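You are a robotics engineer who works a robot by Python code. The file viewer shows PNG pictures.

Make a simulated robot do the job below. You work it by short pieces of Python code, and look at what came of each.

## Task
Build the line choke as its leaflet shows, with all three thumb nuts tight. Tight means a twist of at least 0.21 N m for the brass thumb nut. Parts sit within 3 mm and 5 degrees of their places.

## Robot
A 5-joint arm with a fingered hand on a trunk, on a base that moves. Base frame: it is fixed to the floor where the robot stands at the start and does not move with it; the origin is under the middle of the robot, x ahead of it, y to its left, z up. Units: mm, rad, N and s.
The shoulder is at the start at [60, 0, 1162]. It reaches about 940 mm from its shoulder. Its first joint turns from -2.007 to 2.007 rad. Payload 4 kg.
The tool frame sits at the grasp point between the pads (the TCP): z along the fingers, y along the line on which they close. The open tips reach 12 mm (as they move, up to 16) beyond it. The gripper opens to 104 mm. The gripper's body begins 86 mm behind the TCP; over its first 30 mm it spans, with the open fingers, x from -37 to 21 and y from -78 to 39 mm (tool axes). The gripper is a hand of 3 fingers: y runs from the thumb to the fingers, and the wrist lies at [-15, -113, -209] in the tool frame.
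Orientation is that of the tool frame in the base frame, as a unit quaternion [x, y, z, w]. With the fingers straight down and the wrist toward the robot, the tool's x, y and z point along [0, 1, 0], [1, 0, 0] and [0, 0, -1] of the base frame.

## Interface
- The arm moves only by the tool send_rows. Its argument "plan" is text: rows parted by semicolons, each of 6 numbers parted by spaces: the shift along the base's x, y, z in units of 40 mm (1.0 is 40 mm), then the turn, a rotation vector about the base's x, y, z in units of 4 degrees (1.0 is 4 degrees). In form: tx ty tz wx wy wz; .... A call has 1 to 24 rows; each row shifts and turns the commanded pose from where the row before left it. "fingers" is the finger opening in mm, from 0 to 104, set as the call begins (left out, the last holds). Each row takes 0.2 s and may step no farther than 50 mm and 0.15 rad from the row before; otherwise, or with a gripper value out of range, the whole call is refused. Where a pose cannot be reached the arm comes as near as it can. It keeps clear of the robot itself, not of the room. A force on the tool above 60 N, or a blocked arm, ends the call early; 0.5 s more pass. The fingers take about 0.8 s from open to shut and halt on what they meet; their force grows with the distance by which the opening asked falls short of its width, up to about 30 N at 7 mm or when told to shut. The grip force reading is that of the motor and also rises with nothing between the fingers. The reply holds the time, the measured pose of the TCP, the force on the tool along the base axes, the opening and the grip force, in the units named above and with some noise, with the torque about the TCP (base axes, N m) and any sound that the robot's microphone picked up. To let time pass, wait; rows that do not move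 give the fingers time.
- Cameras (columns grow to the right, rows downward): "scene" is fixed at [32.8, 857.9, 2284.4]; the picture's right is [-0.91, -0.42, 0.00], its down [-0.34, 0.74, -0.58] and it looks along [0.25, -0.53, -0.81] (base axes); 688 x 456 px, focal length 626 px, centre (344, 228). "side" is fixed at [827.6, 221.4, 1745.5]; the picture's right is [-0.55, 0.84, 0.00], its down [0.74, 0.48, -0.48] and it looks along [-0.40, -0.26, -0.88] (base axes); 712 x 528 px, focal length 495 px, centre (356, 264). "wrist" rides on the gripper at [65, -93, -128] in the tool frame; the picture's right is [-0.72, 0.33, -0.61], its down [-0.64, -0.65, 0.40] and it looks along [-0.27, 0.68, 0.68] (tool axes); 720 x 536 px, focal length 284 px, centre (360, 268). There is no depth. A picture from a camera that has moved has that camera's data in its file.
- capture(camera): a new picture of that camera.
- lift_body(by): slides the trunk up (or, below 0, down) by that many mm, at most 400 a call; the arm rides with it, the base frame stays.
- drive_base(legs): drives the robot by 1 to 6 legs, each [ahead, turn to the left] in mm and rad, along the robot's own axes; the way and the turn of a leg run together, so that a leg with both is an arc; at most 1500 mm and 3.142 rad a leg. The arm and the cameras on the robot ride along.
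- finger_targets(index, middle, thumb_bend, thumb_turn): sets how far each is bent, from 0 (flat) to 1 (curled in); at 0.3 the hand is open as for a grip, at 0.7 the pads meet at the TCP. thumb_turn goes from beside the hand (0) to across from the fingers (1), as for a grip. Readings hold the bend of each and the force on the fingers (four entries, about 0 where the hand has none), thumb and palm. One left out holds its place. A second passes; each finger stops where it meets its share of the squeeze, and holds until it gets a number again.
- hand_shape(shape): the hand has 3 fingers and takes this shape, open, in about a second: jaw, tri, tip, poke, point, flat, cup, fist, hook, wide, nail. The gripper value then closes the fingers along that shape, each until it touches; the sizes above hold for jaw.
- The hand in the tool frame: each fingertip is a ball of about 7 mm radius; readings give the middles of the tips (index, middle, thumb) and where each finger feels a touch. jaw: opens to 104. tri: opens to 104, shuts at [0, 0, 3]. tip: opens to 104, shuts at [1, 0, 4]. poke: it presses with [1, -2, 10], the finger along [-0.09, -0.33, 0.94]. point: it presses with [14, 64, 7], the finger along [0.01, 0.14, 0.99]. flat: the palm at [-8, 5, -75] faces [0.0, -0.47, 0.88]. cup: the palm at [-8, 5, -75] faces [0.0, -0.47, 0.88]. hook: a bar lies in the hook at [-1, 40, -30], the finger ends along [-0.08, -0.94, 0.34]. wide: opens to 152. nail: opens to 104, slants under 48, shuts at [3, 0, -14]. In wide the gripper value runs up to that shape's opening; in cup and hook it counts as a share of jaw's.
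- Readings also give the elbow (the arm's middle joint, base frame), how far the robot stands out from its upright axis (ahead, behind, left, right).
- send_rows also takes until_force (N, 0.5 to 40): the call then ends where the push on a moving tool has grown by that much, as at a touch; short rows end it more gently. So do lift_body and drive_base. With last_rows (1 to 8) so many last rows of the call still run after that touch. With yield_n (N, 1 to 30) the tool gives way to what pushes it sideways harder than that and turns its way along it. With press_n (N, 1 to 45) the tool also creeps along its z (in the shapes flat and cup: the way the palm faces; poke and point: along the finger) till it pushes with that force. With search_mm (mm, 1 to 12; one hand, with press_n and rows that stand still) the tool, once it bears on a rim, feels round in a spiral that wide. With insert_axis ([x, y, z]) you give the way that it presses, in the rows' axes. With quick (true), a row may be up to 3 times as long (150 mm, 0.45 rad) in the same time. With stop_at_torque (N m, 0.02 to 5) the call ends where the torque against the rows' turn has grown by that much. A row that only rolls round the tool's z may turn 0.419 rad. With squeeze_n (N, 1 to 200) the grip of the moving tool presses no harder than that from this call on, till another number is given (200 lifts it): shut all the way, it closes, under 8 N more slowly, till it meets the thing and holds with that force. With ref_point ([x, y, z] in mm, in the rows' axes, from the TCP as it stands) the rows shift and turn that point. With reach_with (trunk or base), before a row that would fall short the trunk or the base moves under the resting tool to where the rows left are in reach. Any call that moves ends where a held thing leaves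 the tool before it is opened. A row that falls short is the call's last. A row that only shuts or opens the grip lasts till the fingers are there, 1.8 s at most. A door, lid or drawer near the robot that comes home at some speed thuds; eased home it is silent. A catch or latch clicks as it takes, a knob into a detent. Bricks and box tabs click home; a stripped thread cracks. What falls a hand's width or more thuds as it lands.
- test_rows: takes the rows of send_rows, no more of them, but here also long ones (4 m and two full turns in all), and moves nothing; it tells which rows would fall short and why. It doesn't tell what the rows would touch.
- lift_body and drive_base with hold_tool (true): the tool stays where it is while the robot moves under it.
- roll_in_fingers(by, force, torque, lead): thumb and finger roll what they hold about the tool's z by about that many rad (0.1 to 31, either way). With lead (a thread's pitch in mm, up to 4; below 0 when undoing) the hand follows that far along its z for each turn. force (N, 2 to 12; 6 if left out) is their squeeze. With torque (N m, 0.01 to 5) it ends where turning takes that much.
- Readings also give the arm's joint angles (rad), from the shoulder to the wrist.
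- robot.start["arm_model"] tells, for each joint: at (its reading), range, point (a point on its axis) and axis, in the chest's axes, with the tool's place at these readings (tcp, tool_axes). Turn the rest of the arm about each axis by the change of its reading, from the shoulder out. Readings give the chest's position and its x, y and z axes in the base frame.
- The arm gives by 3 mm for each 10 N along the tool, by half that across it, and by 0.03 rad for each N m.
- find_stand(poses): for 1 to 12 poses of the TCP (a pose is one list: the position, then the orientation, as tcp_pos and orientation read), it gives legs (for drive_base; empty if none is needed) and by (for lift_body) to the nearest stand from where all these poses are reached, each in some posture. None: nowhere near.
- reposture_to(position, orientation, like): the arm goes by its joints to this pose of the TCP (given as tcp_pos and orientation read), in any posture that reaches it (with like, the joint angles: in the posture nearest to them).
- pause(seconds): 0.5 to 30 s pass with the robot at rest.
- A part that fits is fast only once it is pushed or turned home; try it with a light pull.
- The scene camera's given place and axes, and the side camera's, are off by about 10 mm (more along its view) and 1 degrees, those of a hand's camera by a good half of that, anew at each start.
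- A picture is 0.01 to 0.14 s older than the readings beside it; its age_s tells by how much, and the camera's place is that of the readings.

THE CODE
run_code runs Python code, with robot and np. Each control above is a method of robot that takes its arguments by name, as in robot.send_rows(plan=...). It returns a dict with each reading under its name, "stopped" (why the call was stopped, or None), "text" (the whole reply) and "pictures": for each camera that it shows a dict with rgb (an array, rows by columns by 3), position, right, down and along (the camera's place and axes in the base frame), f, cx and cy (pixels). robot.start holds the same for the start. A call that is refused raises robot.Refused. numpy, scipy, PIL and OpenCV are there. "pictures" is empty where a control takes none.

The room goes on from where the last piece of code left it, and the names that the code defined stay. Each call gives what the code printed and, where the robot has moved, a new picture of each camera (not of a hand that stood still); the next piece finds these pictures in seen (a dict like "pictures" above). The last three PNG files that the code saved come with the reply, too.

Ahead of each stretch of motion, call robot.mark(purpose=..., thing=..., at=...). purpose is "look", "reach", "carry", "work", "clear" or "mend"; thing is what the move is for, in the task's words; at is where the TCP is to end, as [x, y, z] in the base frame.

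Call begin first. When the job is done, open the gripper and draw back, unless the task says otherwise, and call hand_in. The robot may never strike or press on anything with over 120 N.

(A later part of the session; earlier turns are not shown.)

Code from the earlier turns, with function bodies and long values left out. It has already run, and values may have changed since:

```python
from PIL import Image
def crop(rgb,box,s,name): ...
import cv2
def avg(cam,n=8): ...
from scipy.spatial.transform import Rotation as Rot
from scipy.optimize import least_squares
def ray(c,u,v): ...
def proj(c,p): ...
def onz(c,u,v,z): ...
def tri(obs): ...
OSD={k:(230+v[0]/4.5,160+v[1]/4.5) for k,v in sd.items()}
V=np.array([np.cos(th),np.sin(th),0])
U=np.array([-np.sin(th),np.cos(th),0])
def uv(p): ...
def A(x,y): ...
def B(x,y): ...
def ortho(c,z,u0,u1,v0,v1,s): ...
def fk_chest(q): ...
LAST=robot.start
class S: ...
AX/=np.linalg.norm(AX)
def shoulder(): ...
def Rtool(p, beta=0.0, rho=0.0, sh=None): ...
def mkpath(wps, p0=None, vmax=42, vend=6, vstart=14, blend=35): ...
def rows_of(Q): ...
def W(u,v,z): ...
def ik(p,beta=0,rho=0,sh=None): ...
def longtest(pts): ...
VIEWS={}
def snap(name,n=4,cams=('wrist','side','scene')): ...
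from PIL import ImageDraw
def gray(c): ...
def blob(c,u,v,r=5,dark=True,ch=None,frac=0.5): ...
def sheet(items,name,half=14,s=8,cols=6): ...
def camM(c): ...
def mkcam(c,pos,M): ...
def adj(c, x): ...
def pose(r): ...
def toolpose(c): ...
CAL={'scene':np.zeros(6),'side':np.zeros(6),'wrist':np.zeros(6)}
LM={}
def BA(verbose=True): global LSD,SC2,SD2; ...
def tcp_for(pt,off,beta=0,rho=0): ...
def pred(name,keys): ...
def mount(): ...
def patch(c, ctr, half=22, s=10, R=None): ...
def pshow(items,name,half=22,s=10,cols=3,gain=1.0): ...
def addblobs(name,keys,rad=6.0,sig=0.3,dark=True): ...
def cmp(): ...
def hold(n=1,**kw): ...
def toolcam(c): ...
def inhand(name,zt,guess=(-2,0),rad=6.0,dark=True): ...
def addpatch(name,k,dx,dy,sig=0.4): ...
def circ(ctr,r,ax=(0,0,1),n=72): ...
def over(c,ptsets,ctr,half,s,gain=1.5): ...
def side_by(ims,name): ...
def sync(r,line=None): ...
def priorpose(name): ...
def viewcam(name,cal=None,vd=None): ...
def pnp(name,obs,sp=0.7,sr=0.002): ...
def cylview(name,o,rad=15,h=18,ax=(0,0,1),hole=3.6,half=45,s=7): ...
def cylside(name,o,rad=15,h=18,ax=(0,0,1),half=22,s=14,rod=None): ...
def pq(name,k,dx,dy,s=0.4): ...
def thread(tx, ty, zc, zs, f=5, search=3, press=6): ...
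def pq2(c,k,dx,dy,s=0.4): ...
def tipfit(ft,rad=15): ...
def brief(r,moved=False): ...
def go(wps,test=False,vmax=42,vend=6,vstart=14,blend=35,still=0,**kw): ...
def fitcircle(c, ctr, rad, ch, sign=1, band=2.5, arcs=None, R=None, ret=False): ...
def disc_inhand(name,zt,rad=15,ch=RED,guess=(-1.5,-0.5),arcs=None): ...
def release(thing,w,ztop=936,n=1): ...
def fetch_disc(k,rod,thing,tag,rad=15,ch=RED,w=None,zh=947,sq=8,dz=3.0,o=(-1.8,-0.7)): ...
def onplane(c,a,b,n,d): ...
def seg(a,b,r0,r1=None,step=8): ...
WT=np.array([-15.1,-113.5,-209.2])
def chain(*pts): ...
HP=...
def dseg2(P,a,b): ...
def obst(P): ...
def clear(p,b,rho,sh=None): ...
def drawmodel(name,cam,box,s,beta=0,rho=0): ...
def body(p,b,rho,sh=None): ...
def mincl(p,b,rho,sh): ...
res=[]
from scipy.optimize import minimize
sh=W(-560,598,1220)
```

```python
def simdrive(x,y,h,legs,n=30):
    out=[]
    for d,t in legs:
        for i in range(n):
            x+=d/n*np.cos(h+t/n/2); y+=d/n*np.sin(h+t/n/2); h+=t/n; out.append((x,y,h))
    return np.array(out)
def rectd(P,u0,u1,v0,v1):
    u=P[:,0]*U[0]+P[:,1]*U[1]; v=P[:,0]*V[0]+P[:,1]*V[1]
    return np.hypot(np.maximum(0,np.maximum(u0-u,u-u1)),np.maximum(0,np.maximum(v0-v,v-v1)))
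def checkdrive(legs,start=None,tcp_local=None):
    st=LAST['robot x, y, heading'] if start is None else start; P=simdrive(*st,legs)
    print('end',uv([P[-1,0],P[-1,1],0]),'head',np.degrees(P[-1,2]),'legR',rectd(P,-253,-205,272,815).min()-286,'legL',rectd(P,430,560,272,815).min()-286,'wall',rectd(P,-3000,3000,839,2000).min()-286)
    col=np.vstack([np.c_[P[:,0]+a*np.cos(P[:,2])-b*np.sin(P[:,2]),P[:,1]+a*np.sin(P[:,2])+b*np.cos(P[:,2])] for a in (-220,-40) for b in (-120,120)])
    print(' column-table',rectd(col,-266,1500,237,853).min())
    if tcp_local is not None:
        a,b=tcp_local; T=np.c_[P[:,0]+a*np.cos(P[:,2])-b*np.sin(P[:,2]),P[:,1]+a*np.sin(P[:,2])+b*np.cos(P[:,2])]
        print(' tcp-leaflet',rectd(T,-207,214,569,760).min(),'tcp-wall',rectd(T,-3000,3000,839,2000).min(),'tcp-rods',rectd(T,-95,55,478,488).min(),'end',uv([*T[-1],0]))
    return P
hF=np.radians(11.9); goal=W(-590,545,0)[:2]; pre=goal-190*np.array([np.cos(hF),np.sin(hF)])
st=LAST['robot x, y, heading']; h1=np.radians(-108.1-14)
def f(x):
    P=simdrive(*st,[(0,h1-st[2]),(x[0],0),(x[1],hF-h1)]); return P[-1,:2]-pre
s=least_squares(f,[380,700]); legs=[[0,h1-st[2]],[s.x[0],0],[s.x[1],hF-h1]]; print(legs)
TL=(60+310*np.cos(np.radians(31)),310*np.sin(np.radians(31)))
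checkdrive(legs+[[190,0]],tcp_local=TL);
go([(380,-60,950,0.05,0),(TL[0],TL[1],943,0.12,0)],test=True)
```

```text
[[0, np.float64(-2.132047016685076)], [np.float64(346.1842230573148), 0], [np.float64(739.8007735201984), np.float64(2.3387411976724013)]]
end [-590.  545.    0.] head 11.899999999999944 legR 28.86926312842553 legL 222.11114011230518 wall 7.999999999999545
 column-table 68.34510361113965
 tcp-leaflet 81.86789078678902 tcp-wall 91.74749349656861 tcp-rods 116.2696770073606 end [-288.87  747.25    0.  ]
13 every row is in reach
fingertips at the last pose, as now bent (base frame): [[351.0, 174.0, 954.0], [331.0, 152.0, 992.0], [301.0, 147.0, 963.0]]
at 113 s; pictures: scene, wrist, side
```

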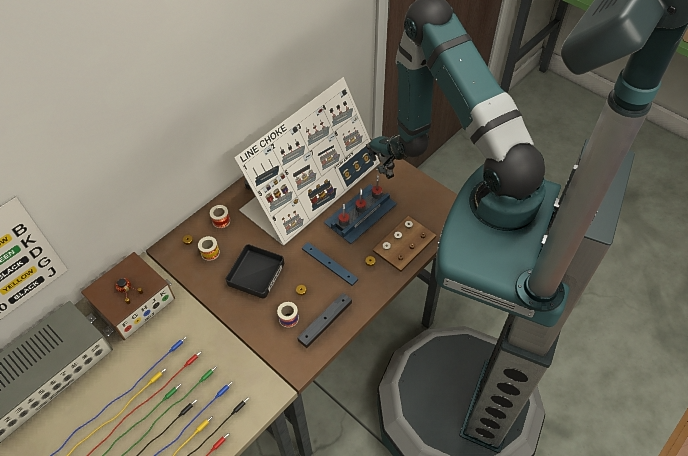

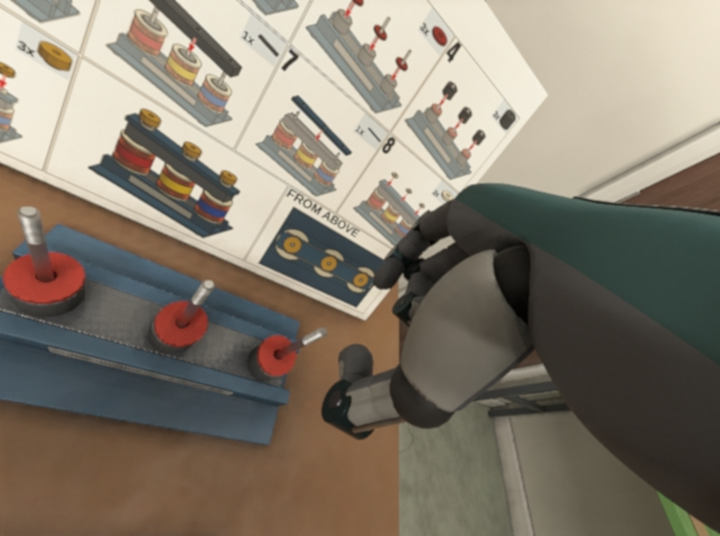

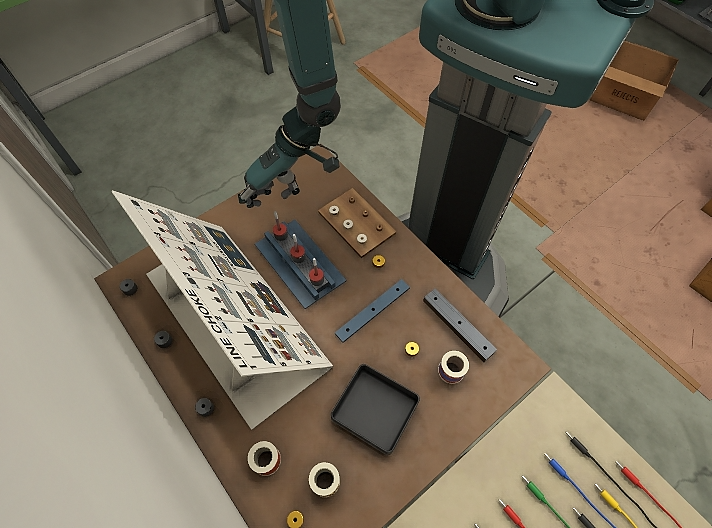

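```python
robot.mark(purpose='reach',thing='core rings behind the leaflet',at=list(map(float,W(-289,747,863))))
r=robot.hand_shape(shape='jaw'); brief(r)
r=go([(380,-60,950,0.05,0),(TL[0],TL[1],943,0.12,0)],fingers=44,blend=100)
v=snap('y0',cams=('wrist',))
def drive(legs,**kw):
    h0=S.head; c0=S.chest.copy()
    r=robot.drive_base(legs=[[float(a),float(b)] for a,b in legs],**kw)
    ax=np.array(r['chest axes']); x,y,h=r['robot x, y, heading']
    S.head=float(np.arctan2(ax[0][1],ax[0][0])); S.chest=np.array(r['chest position'],float)
    Rz=Rot.from_rotvec([0,0,S.head-h0]).as_matrix(); S.p=S.chest+Rz@(S.p-c0); S.R=Rz@S.R
    print('base',r['robot x, y, heading'],uv([x,y,0])[:2],'chest',S.chest,np.degrees(S.head)); brief(r); return r
r=drive([legs[0]])
```

```text
t 114.3 tcp [426.3, -240.1, 943.3] cmd [ 427.8 -240.8  943. ] F [-0.4, -0.9, 0.8] T [-0.02, 0.02, 0.0] w 96.6 g 0.1 [0.1, 0.1, 0.1, 0.0, 0.0, 0.0]
t 117.5 tcp [324.3, 158.8, 946.2] cmd [325.7 159.7 944.6] F [-0.3, -0.1, -0.8] T [0.03, 0.0, 0.0] w 43.7 g 0.1 [0.0, 0.0, 0.0, 0.0, 0.0, 0.1]
base [-1.6, -2.0, -2.191] [-2.4 -0.9] chest [   0.3   -1.5 1359.9] -125.46374779492245
t 123.0 tcp [-58.7, -356.9, 943.9] cmd [ -58.6 -359.4  945.5] F [-0.2, 0.0, -0.3] T [0.02, -0.02, -0.02] w 43.7 g 0.1 [0.1, 0.1, 0.0, 0.0, 0.1, 0.0]
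at 123 s; pictures: scene, wrist, side
```

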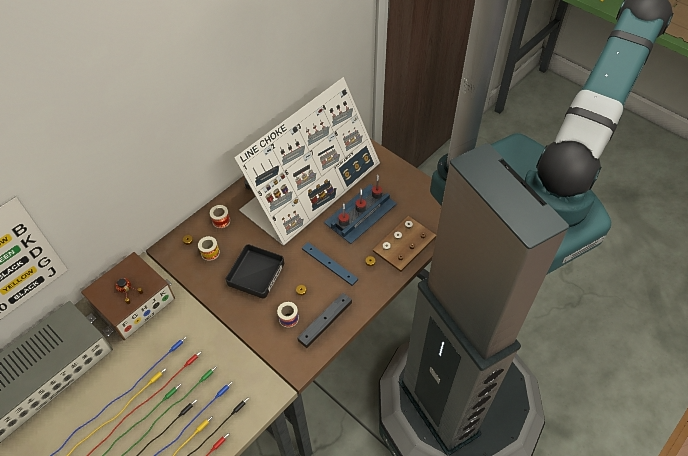

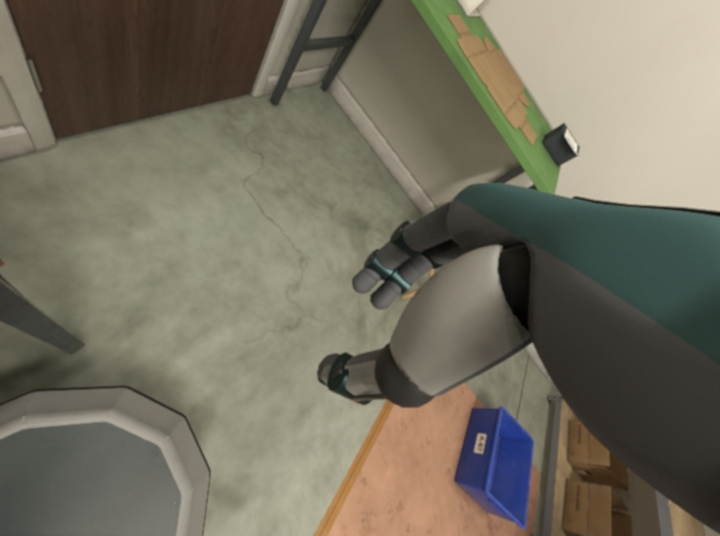

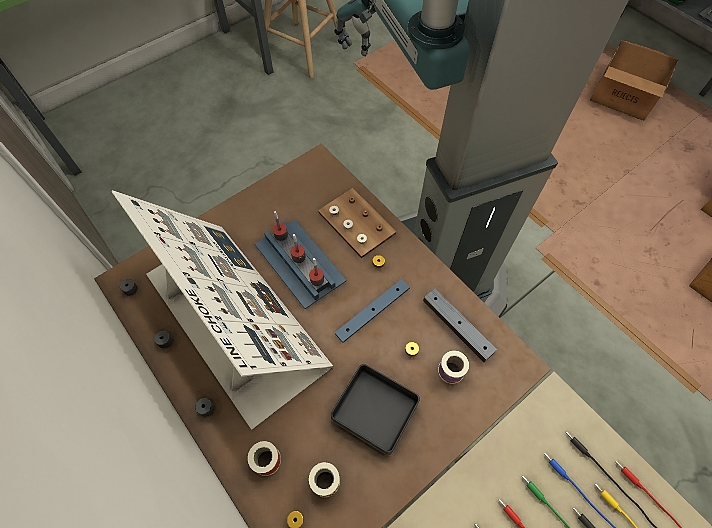

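```python
st=LAST['robot x, y, heading']; h1=st[2]
def f(x):
    P=simdrive(*st,[(x[0],0),(x[1],hF-h1)]); return P[-1,:2]-pre
s=least_squares(f,[380,700]); legs=[[s.x[0],0],[s.x[1],hF-h1]]; print(legs)
checkdrive(legs+[[190,0]],tcp_local=TL)
for e in (0.97,1.03): checkdrive([legs[0],[legs[1][0],legs[1][1]*e]],tcp_local=TL)
r=drive(legs)
```

```text
[[np.float64(315.5846136723739), 0], [np.float64(784.8812084543839), np.float64(2.398694180987325)]]
end [-590.  545.    0.] head 11.899999999999919 legR 35.09351372397117 legL 235.49062642022386 wall 7.999999999999659
 column-table 60.64710812948567
 tcp-leaflet 81.86789078678873 tcp-wall 91.7474934965685 tcp-rods 297.52218988128294 end [-288.87  747.25    0.  ]
end [-708.17  373.72    0.  ] head 7.776948412605039 legR 35.09351372397117 legL 235.49062642022386 wall 179.2798782208406
 column-table 60.64710812948567
 tcp-leaflet 215.3558587174175 tcp-wall 241.89979624443072 tcp-rods 345.05754983208897 end [-422.36  597.1     0.  ]
end [-661.76  385.98    0.  ] head 16.023051587394935 legR 35.09351372397117 legL 235.49062642022386 wall 167.02365287096217
 column-table 60.64710812948567
 tcp-leaflet 139.89454060681055 tcp-wall 269.2966185264304 tcp-rods 263.68110300465844 end [-346.86  566.05    0.  ]
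base [157.4, -774.6, 0.234] [-687.37  390.26] chest [ 156.4 -770.7 1359.9] 13.273326908374202
t 131.3 tcp [435.5, -540.9, 942.8] cmd [ 436.8 -540.5  945.5] F [-0.5, 0.3, 0.3] T [0.0, 0.0, -0.01] w 43.7 g 0.1 [0.0, 0.1, 0.0, 0.1, 0.0, 0.0]
   > cut short: leg 2
at 131 s; pictures: scene, wrist, side
```

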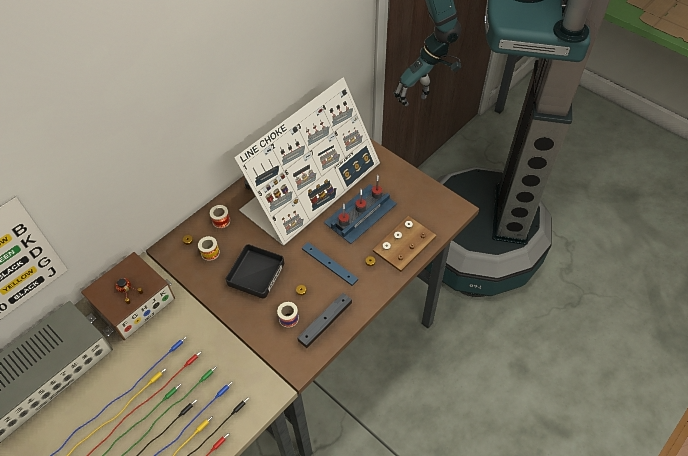

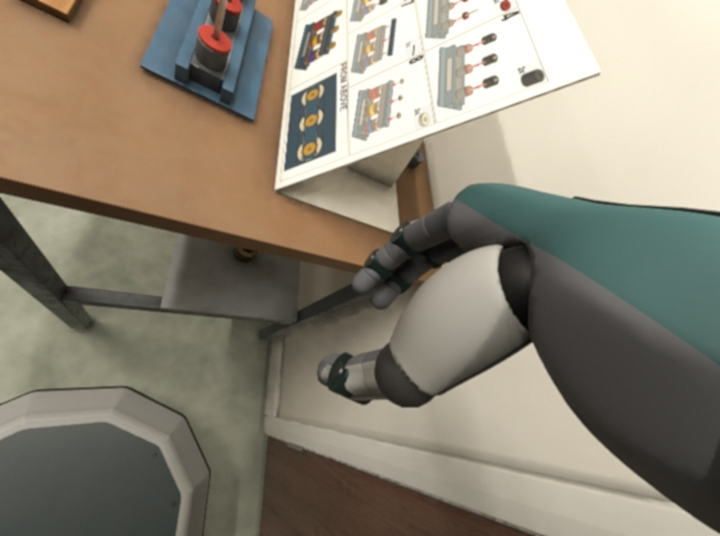

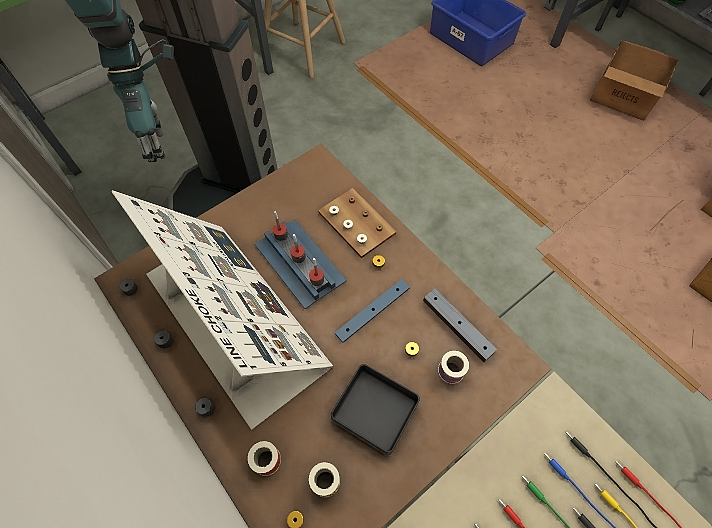

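```python
print(LAST['text'])
v=snap('c0'); c,pp,R=viewcam('c0')
crop(v['wrist']['rgb'],(230,270,430,536),5,'a.png')
crop(v['wrist']['rgb'],(340,100,540,300),5,'b.png')
for k in ['Ltr','Lbr','fD','fE','bc3']: print(k,proj(c,LM[k]))
def orthow(c,z,u0,u1,v0,v1,s,name):
    im=Image.fromarray(ortho(c,z,u0,u1,v0,v1,s)); d=ImageDraw.Draw(im)
    for vv in range(int(np.ceil(v0/20)*20),v1,20): d.line([0,(v1-vv)*s,12,(v1-vv)*s],fill=(0,255,0)); d.text((14,(v1-vv)*s-5),str(vv),fill=(0,255,0))
    for uu in range(int(np.ceil(u0/50)*50),u1,50): d.line([(u1-uu)*s,0,(u1-uu)*s,12],fill=(0,255,0)); d.text(((u1-uu)*s-8,14),str(uu),fill=(0,255,0))
    im.save(name)
orthow(c,0,-800,-150,700,960,2,'c.png')
```

```text
time_s: 131.3
tcp_pos: [435.5, -540.9, 942.8]
orientation: [0.411, 0.91, -0.055, -0.025]
ft_force: [-0.5, 0.3, 0.3]
ft_torque: [0.0, 0.0, -0.01]
width: 43.7
gripper_force: 0.1
shape: jaw
bend: [0.53, 0.53, 0.53, 1.0]
finger forces: [0.0, 0.1, 0.0, 0.1, 0.0, 0.0]
fingertips: [[6.5, 28.9, 3.9], [-11.1, 29.3, 3.2], [-0.2, -28.9, 3.0]]
joint angles: [-0.49, 1.0, 0.0, 2.487, 0.0, -0.871, 0.0]
elbow: [445.9, -555.6, 1514.6]
trunk travel left (down, up): [-873.0, 117.0]
robot x, y, heading: [157.4, -774.6, 0.234]
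stands out: [408.0, 286.0, 326.0, 326.0]
chest position: [156.4, -770.7, 1359.9]
chest axes: [[0.9733, 0.2296, 0.0001], [-0.2296, 0.9733, -0.0001], [-0.0001, 0.0001, 1.0]]
cut short: leg 2
Ltr [602.87  73.9 ]
Lbr [274.93 188.15]
fD [428.92 230.94]
fE [418.88 154.63]
bc3 [141.66  66.08]
at 131 s; pictures: a.png, b.png, c.png
```

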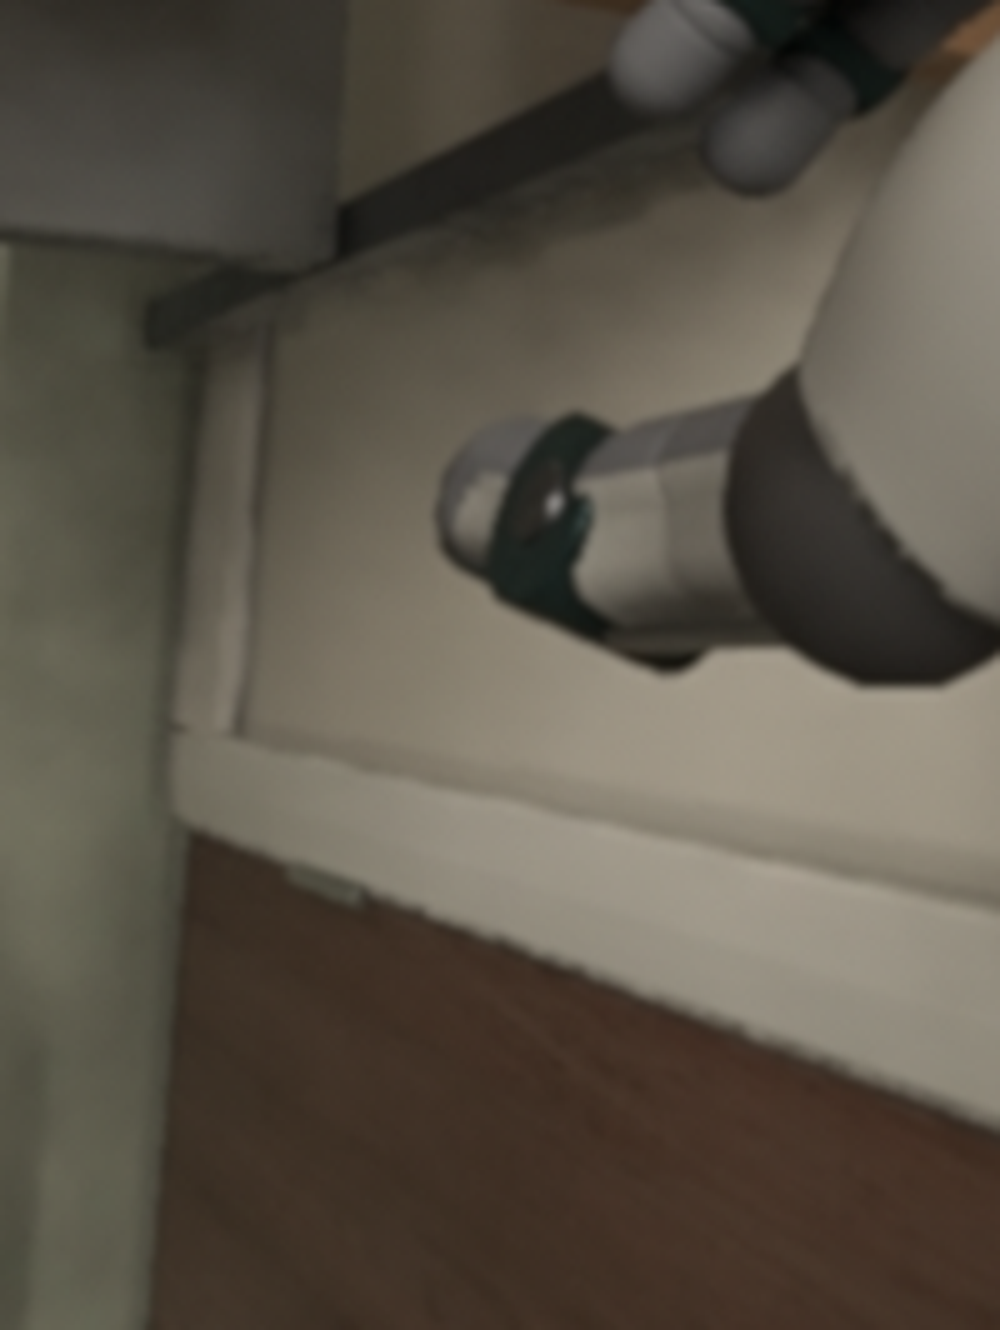

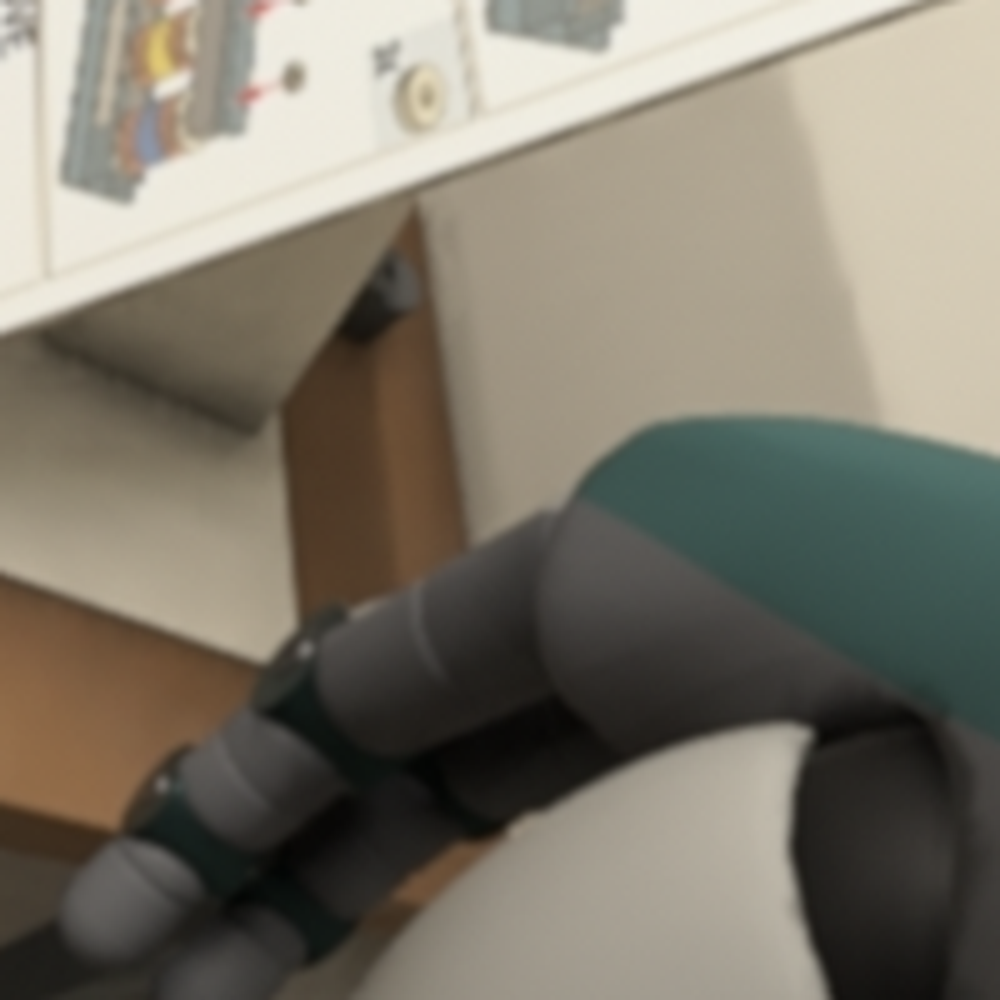

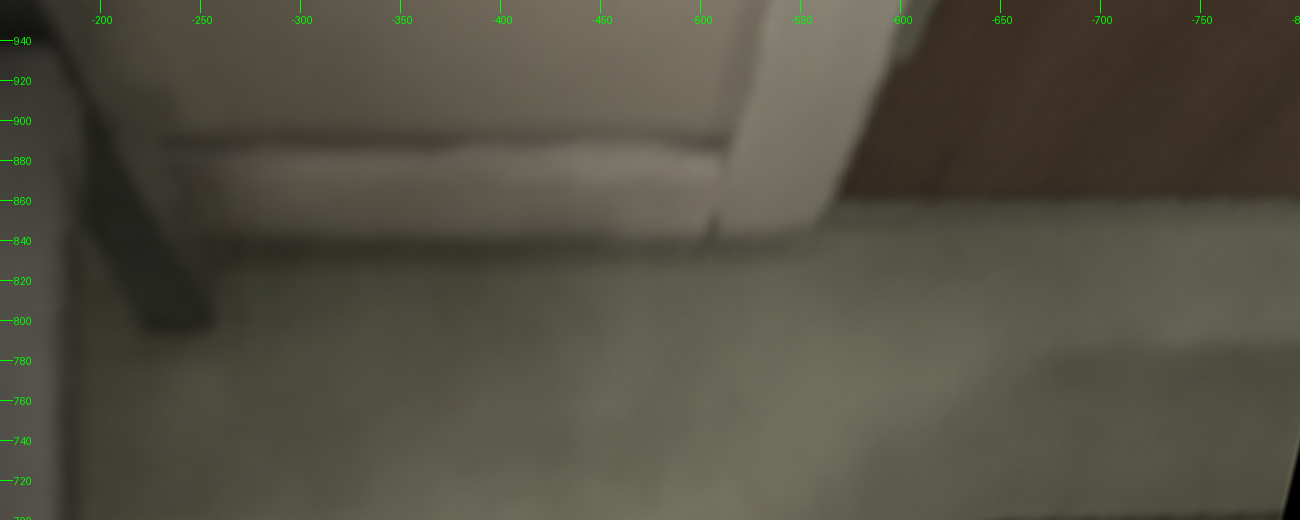

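```python
WALL=856
checkdrive([[176,0]],tcp_local=TL)
r=drive([[176,0]])
def lift(by,**kw):
    z0=S.chest[2]; r=robot.lift_body(by=by,**kw); S.chest[2]+=by
    if not kw.get('hold_tool'): S.p[2]+=by
    print('chest',r['chest position'],S.chest); brief(r); return r
r=lift(-80)
v=snap('c1'); c,pp,R=viewcam('c1'); print(uv(shoulder()),uv(S.p),uv(pp))
crop(v['wrist']['rgb'],(0,0,720,536),2,'a.png')
pshow([(c,LM[k],[3.3,15],k) for k in ['fD','fE','fF']],'b.png',gain=1.5,half=25,s=8)
```

```text
end [-595.39  540.31    0.  ] head 13.407212406061264 legR 56.390378858183 legL 739.3903788581829 wall 12.685769626826527
 column-table 247.98568825996392
 tcp-leaflet 82.04265052737242 tcp-wall 104.4238512468454 tcp-rods 294.3098720631521 end [-289.04  734.58    0.  ]
base [327.4, -728.8, 0.229] [-591.02  537.62] chest [ 328.1 -729.6 1360.4] 13.262173523917467
t 133.1 tcp [606.0, -500.9, 943.5] cmd [ 608.5 -499.5  946. ] F [0.6, -0.5, -0.9] T [-0.01, 0.0, 0.01] w 43.7 g 0.1 [0.0, 0.0, 0.0, 0.1, 0.0, 0.1]
chest [326.3, -729.1, 1281.8] [ 328.1 -729.6 1280.4]
t 134.6 tcp [605.6, -501.1, 864.6] cmd [ 608.5 -499.5  866. ] F [-0.7, -0.8, 0.6] T [-0.02, 0.0, 0.03] w 43.7 g 0.1 [0.1, 0.1, 0.0, 0.0, 0.0, 0.1]
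[-560.34  589.77 1280.4 ] [-285.71  733.57  866.  ] [-287.74  732.65  864.51]
at 135 s; pictures: scene, wrist, side, a.png, b.png
```

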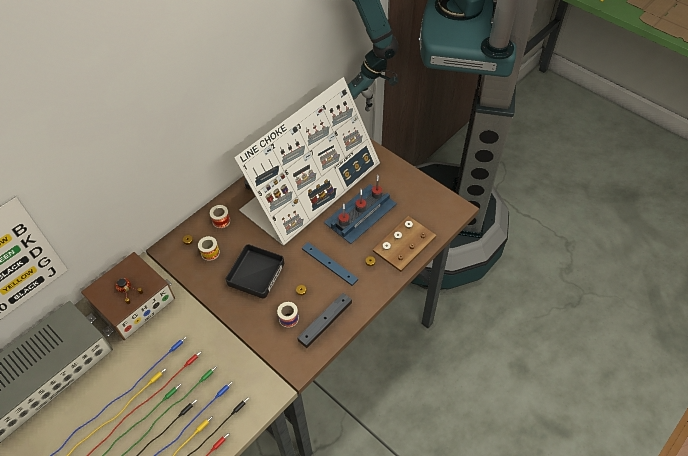

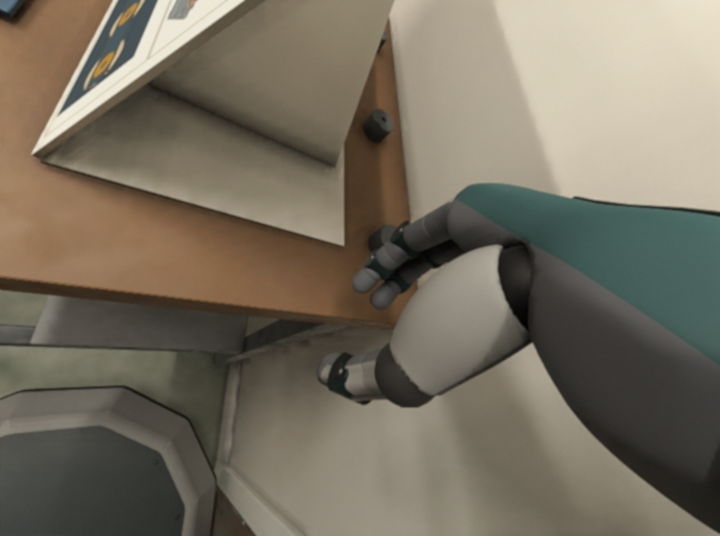

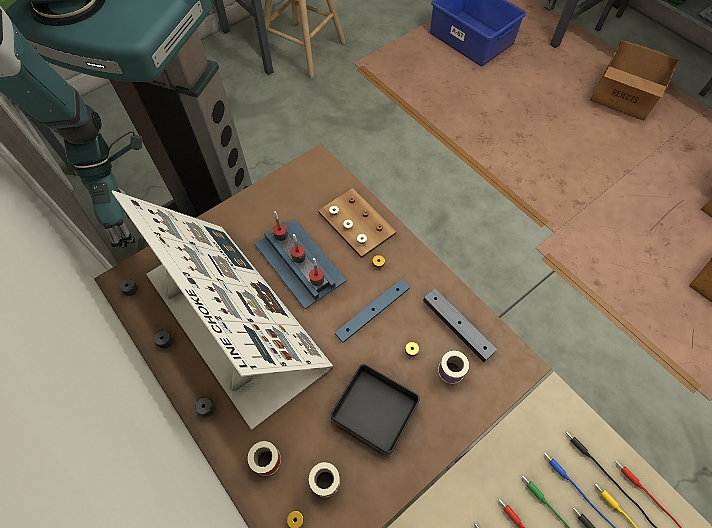

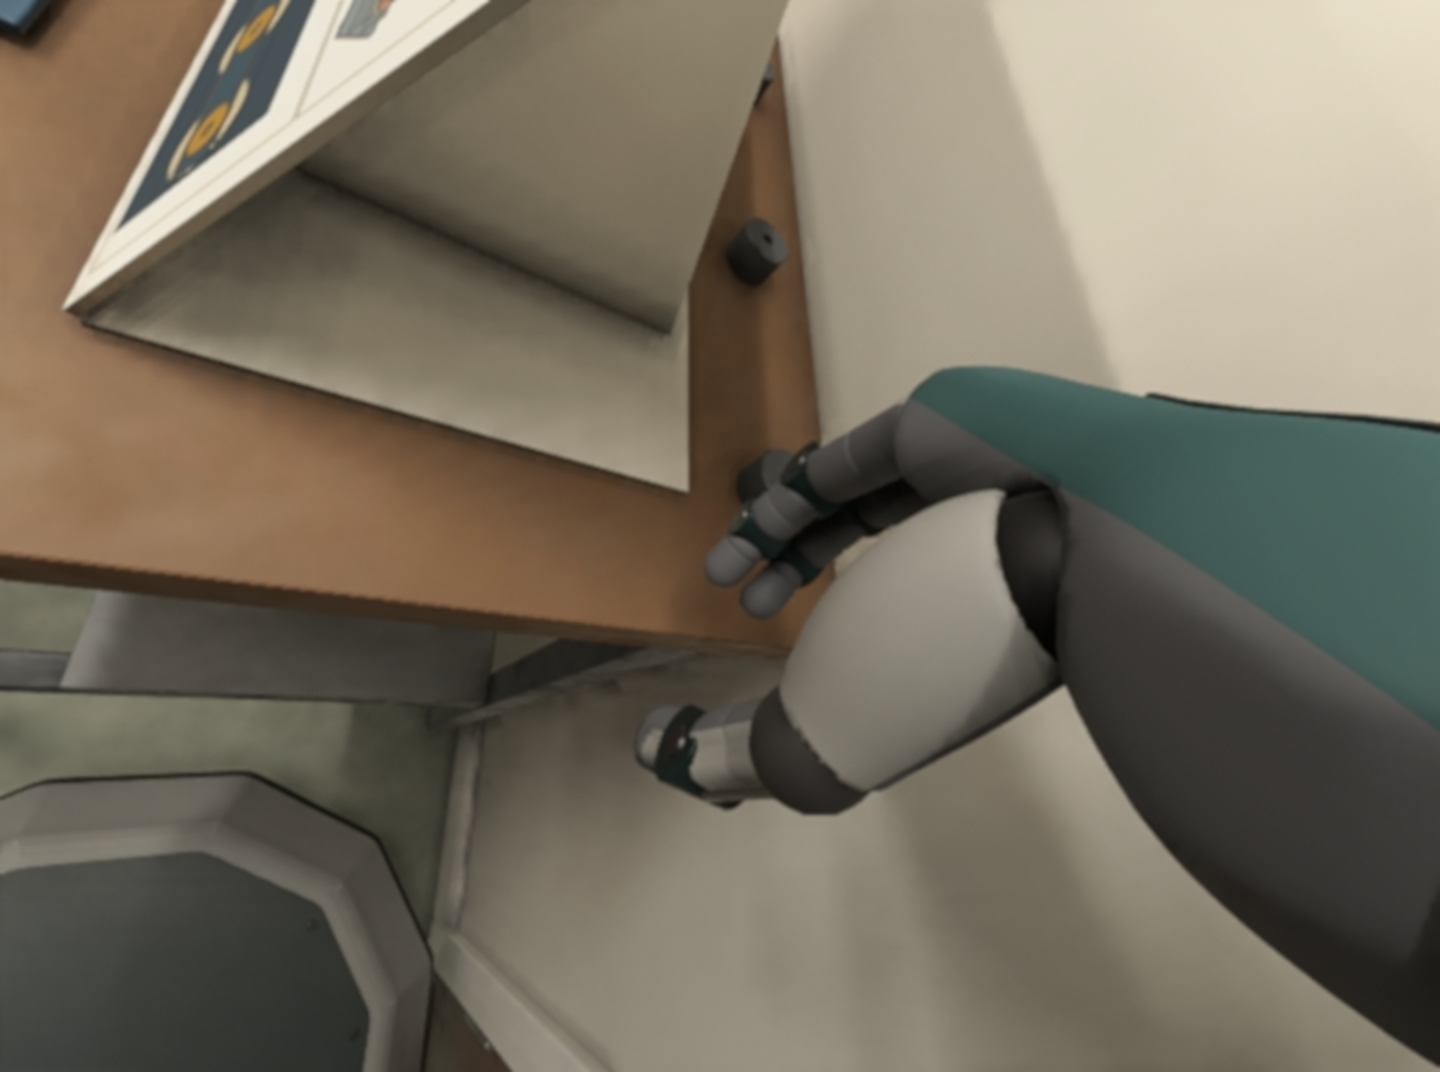

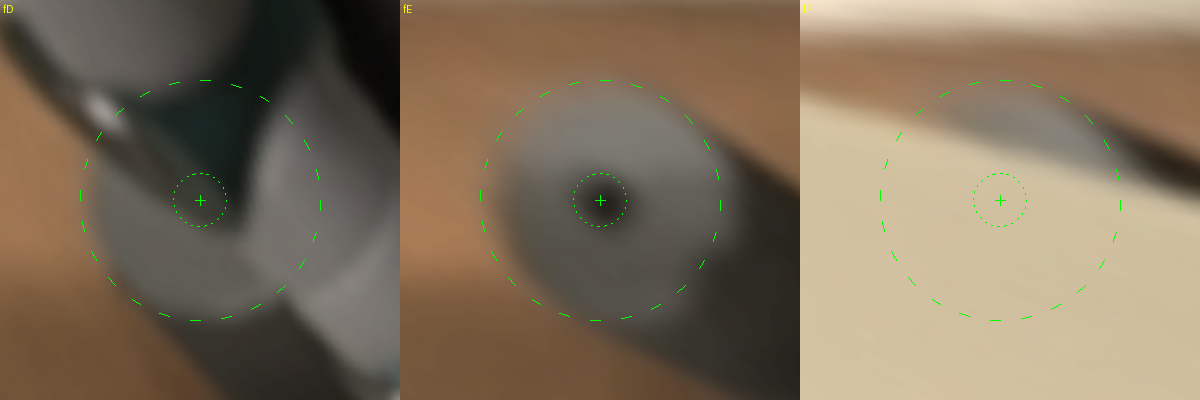

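```python
S.p=np.array([606.3,-500.8,864.4]); S.chest=np.array([327.3,-729.2,1281.0]); S.head=np.radians(13.22); S.R=Rtool(S.p,S.beta,S.rho)
print(np.degrees(Rot.from_matrix(S.R@pose(LAST)[1].T).as_rotvec()))
VIEWS['c1']['cmd']=(S.p.copy(),S.R.copy()); VIEWS['c1'].pop('prior',None); c=viewcam('c1')[0]
print('Ltr',[uv(x) if i==0 else x for i,x in enumerate(tri([(viewcam('p1')[0],545.5,110),(viewcam('q1')[0],548.5,95),(viewcam('c0')[0],600.5,73),(SD2,*OSD['Ltr'])]))])
print('gus',[uv(onplane(c,a/2,b/2,U,-120.8)).round(1).tolist() for a,b in [(668,333),(690,280),(740,143),(786,5),(300,168)]])
print('edge',[uv(onplane(c,a/2,b/2,U,-206.5)).round(1).tolist() for a,b in [(63,308),(82,317),(490,0),(528,0),(688,491)]])
print('far edge',[uv(onz(c,a/2,b/2,802)).round(1).tolist() for a,b in [(779,42),(820,420),(400,600)]])
crop(VIEWS['c1']['wrist']['rgb'],(0,0,280,180),5,'a.png')
```

```text
[ 0.02 -0.05  0.02]
Ltr [array([-206.11,  718.95, 1064.16]), [array([ 0.34, -0.12]), array([-0.09,  0.04]), array([1.15, 0.43]), array([0.55, 0.28])]]
gus [[-120.8, 751.0, 799.2], [-120.8, 742.5, 833.3], [-120.8, 725.2, 893.6], [-120.8, 713.0, 931.9], [-120.8, 600.9, 799.3]]
edge [[-206.5, 568.2, 804.7], [-206.5, 571.4, 803.0], [-206.5, 642.6, 932.8], [-206.5, 647.6, 936.2], [-206.5, 761.1, 801.6]]
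far edge [[221.8, 847.5, 802.0], [-137.4, 849.9, 802.0], [-271.5, 657.7, 802.0]]
at 135 s; pictures: a.png
```

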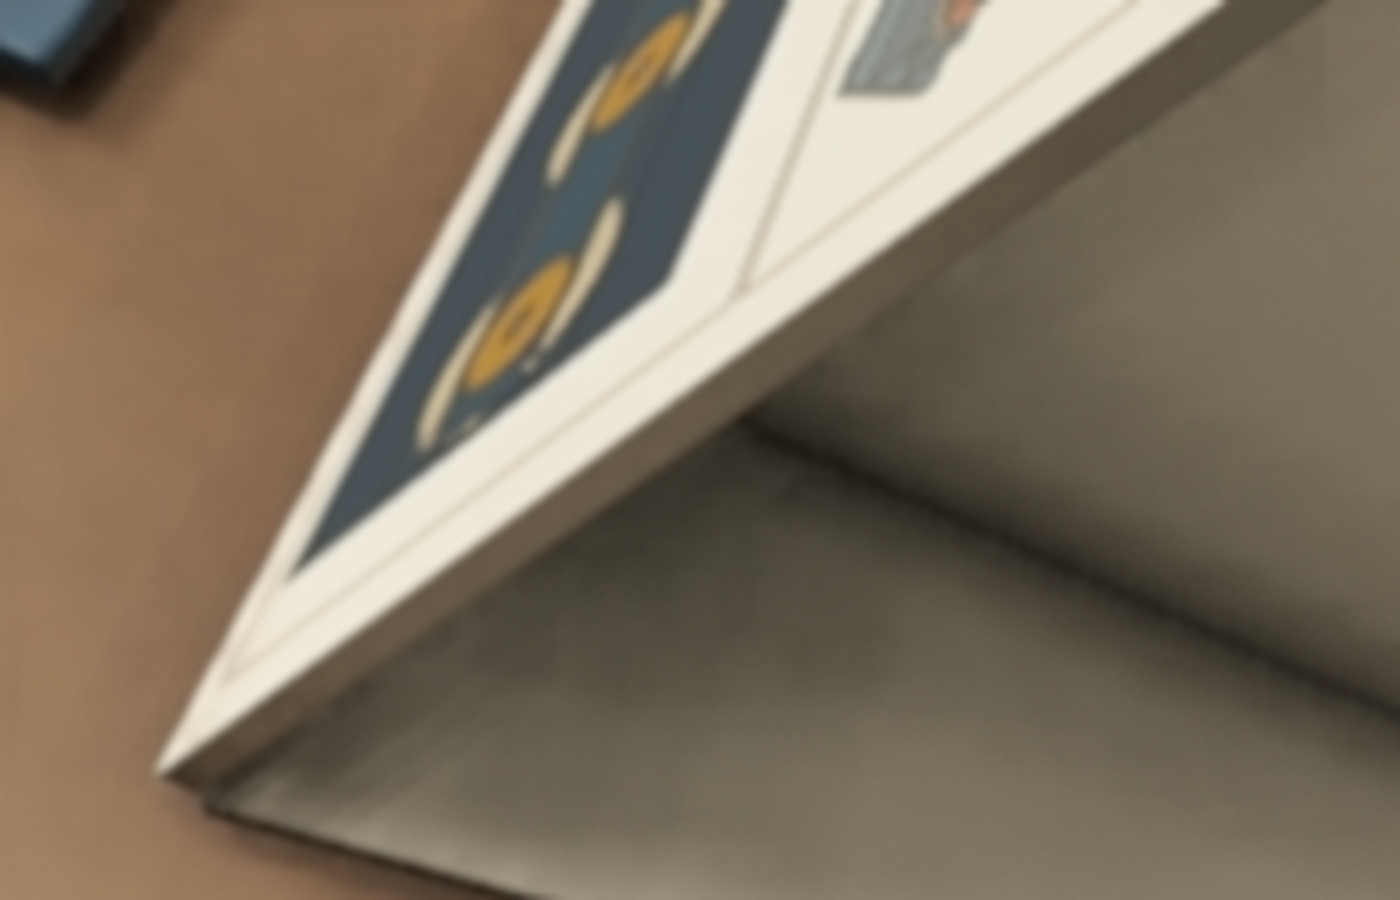

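```python
WALL=855
def obst(P):
    u,v,z,r=P[:,:3]@U,P[:,:3]@V,P[:,2],P[:,3]; vz=np.c_[v,z]
    d={'leaf':np.hypot(dseg2(vz,(569.5,804),(720.3,1063.3)),np.maximum(0,np.maximum(-207-u,u-214)))-r-1.5,'wall':WALL-v-r}
    ins=(v<751-0.29*(z-802))&(v>569+0.587*(z-805))&(z>804)
    d2=np.where(ins,0,np.minimum(dseg2(vz,(751,802),(690,1012)),dseg2(vz,(569,805),(690,1012))))
    d['gus']=np.hypot(d2,np.minimum(abs(u-129.9),abs(u+120.8)))-r-1.5
    d['frame']=np.hypot(np.maximum(0,839-v),np.maximum(0,np.maximum(u+490,-580-u)))-r
    return d
GO=np.array([-2.0,-0.8,3.5])   # middle of the three contacts in the tool frame
def gpose(k,b,rho,dz=0): return tcp_for(LM[k]+[0,0,-8.5+dz],GO,b,rho)
for k in ['fD','fE','fF']:
    out=[]
    for b in np.arange(-0.1,0.25,0.03):
        for rho in np.arange(-0.6,0.11,0.05):
            R=Rtool(LM[k],b,rho)
            if abs(R[2,1])>0.2 or abs(R[2,0])>0.3: continue
            cl=min(mincl(gpose(k,b,rho,dz),b,rho,None) for dz in (0,22))
            out.append((cl,round(b,2),round(rho,2),round(np.degrees(R[2,1])),round(np.degrees(R[2,0]))))
    print(k)
    for lim in (3,6,9,12):
        o=max([x for x in out if abs(x[3])<=lim and abs(x[4])<=lim*1.5]); print('  ',lim,o,clear(gpose(k,o[1],o[2],22),o[1],o[2]),clear(gpose(k,o[1],o[2],0),o[1],o[2]),round(ik(gpose(k,o[1],o[2],0),o[1],o[2])['D']))
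```

```text
fD
   3 (9.0, np.float64(-0.04), np.float64(-0.1), 2, -4) [(9.0, 'fing-wall'), (16.6, 'palm-wall'), (32.5, 'cam-leaf')] [(9.0, 'fing-wall'), (16.6, 'palm-wall'), (36.5, 'cam-leaf')] 400
   6 (18.5, np.float64(-0.07), np.float64(-0.25), 3, -9) [(18.5, 'fing-wall'), (27.2, 'palm-wall'), (44.9, 'cam-leaf')] [(18.5, 'fing-wall'), (27.2, 'palm-wall'), (48.3, 'cam-leaf')] 398
   9 (27.8, np.float64(0.08), np.float64(-0.45), -7, -13) [(27.8, 'fing-wall'), (33.2, 'fore-leaf'), (33.2, 'wrist-leaf')] [(27.8, 'fing-wall'), (31.1, 'fore-leaf'), (33.9, 'palm-wall')] 412
   12 (32.9, np.float64(0.05), np.float64(-0.55), -7, -17) [(32.9, 'fing-wall'), (34.7, 'fore-leaf'), (35.5, 'wrist-leaf')] [(32.9, 'fing-wall'), (38.1, 'fing-gus'), (38.2, 'fore-leaf')] 408
fE
   3 (3.4, np.float64(0.05), np.float64(0.05), -3, 2) [(3.4, 'cam-leaf'), (4.5, 'cam-gus'), (4.8, 'fing-wall')] [(3.9, 'cam-gus'), (4.8, 'fing-wall'), (6.4, 'palm-wall')] 521
   6 (3.8, np.float64(0.11), np.float64(0.05), -6, 1) [(3.8, 'fing-wall'), (4.1, 'cam-leaf'), (4.2, 'palm-wall')] [(3.8, 'fing-wall'), (4.2, 'palm-wall'), (12.9, 'cam-gus')] 530
   9 (4.1, np.float64(0.14), np.float64(0.0), -8, 0) [(4.1, 'cam-leaf'), (6.0, 'fing-wall'), (6.1, 'palm-wall')] [(6.0, 'fing-wall'), (6.1, 'palm-wall'), (14.5, 'cam-gus')] 536
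   12 (4.8, np.float64(0.2), np.float64(-0.05), -11, -1) [(4.8, 'cam-leaf'), (7.1, 'palm-wall'), (8.0, 'fing-wall')] [(7.1, 'palm-wall'), (8.0, 'fing-wall'), (15.9, 'cam-leaf')] 546
fF
   3 (10.6, np.float64(0.05), np.float64(-0.1), -3, -3) [(12.0, 'cam-leaf'), (13.3, 'fing-wall'), (13.5, 'palm-wall')] [(10.6, 'fore-leaf'), (13.3, 'fing-wall'), (13.5, 'palm-wall')] 668
   6 (11.7, np.float64(0.08), np.float64(-0.1), -5, -3) [(11.7, 'cam-leaf'), (12.6, 'palm-wall'), (12.9, 'fing-wall')] [(12.6, 'fore-leaf'), (12.6, 'palm-wall'), (12.9, 'fing-wall')] 673
   9 (12.1, np.float64(0.14), np.float64(-0.2), -8, -6) [(12.1, 'cam-leaf'), (17.9, 'palm-wall'), (18.5, 'fing-wall')] [(13.2, 'fore-leaf'), (17.9, 'palm-wall'), (18.5, 'fing-wall')] 684
   12 (12.5, np.float64(0.17), np.float64(-0.25), -10, -6) [(12.5, 'cam-leaf'), (20.6, 'palm-wall'), (21.4, 'fing-wall')] [(12.9, 'fore-leaf'), (20.6, 'palm-wall'), (21.4, 'fing-wall')] 690
at 135 s; pictures: none, as the robot has not moved
```

```python
def pathclear(wps,**kw):
    Q=mkpath(wps,vmax=5,vstart=5,vend=5,**kw); worst=[]
    for q in Q: worst.append((clear(q[:3],q[3],q[4])[0],uv(q[:3]).round().tolist(),round(ik(q[:3],q[3],q[4])['D'])))
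    print('min',min(worst),'D',min(w[2] for w in worst),max(w[2] for w in worst)); return min(worst)[0][0]
bD,rD=0.0,-0.3; R=Rtool(LM['fD'],bD,rD); print(np.degrees(R[2]),clear(gpose('fD',bD,rD),bD,rD))
ph=gpose('fD',bD,rD,26)
wps=[(*(ph+[0,0,8]-U*25-V*18),bD,rD),(*ph,bD,rD)]
pathclear(wps); go(wps,test=True)
robot.mark(purpose='reach',thing='fourth core ring, behind the leaflet',at=list(map(float,gpose('fD',bD,rD))))
r=go(wps,vmax=25,vend=4,still=1); print(r['joint angles'])
v=snap('hD',cams=('wrist','side')); c,pp,R=viewcam('hD'); print(pp-S.p)
pshow([(c,LM[k],[3.3,15],k) for k in ['fD','fE','fF']],'a.png',gain=1.6,half=25,s=8)
```

```text
[-10.19  -1.23 -56.37] [(19.8, 'fing-wall'), (27.1, 'palm-wall'), (44.1, 'cam-leaf')]
min ((19.8, 'fing-wall'), [-193.0, 802.0, 842.0], 388) D 297 388
7 every row is in reach
fingertips at the last pose, as now bent (base frame): [[714.0, -407.0, 835.0], [728.0, -417.0, 838.0], [686.0, -458.0, 839.0]]
t 136.5 tcp [701.1, -431.7, 841.0] cmd [ 702.  -432.8  841.4] F [-0.7, -0.1, 0.1] T [0.01, -0.01, 0.03] w 43.7 g 0.0 [0.0, 0.1, 0.1, 0.0, 0.0, 0.0]
[-0.49, 1.079, 0.0, 2.173, 0.0, -0.752, -0.3]
[-0.35  0.57 -0.28]
at 137 s; pictures: scene, wrist, side, a.png
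```

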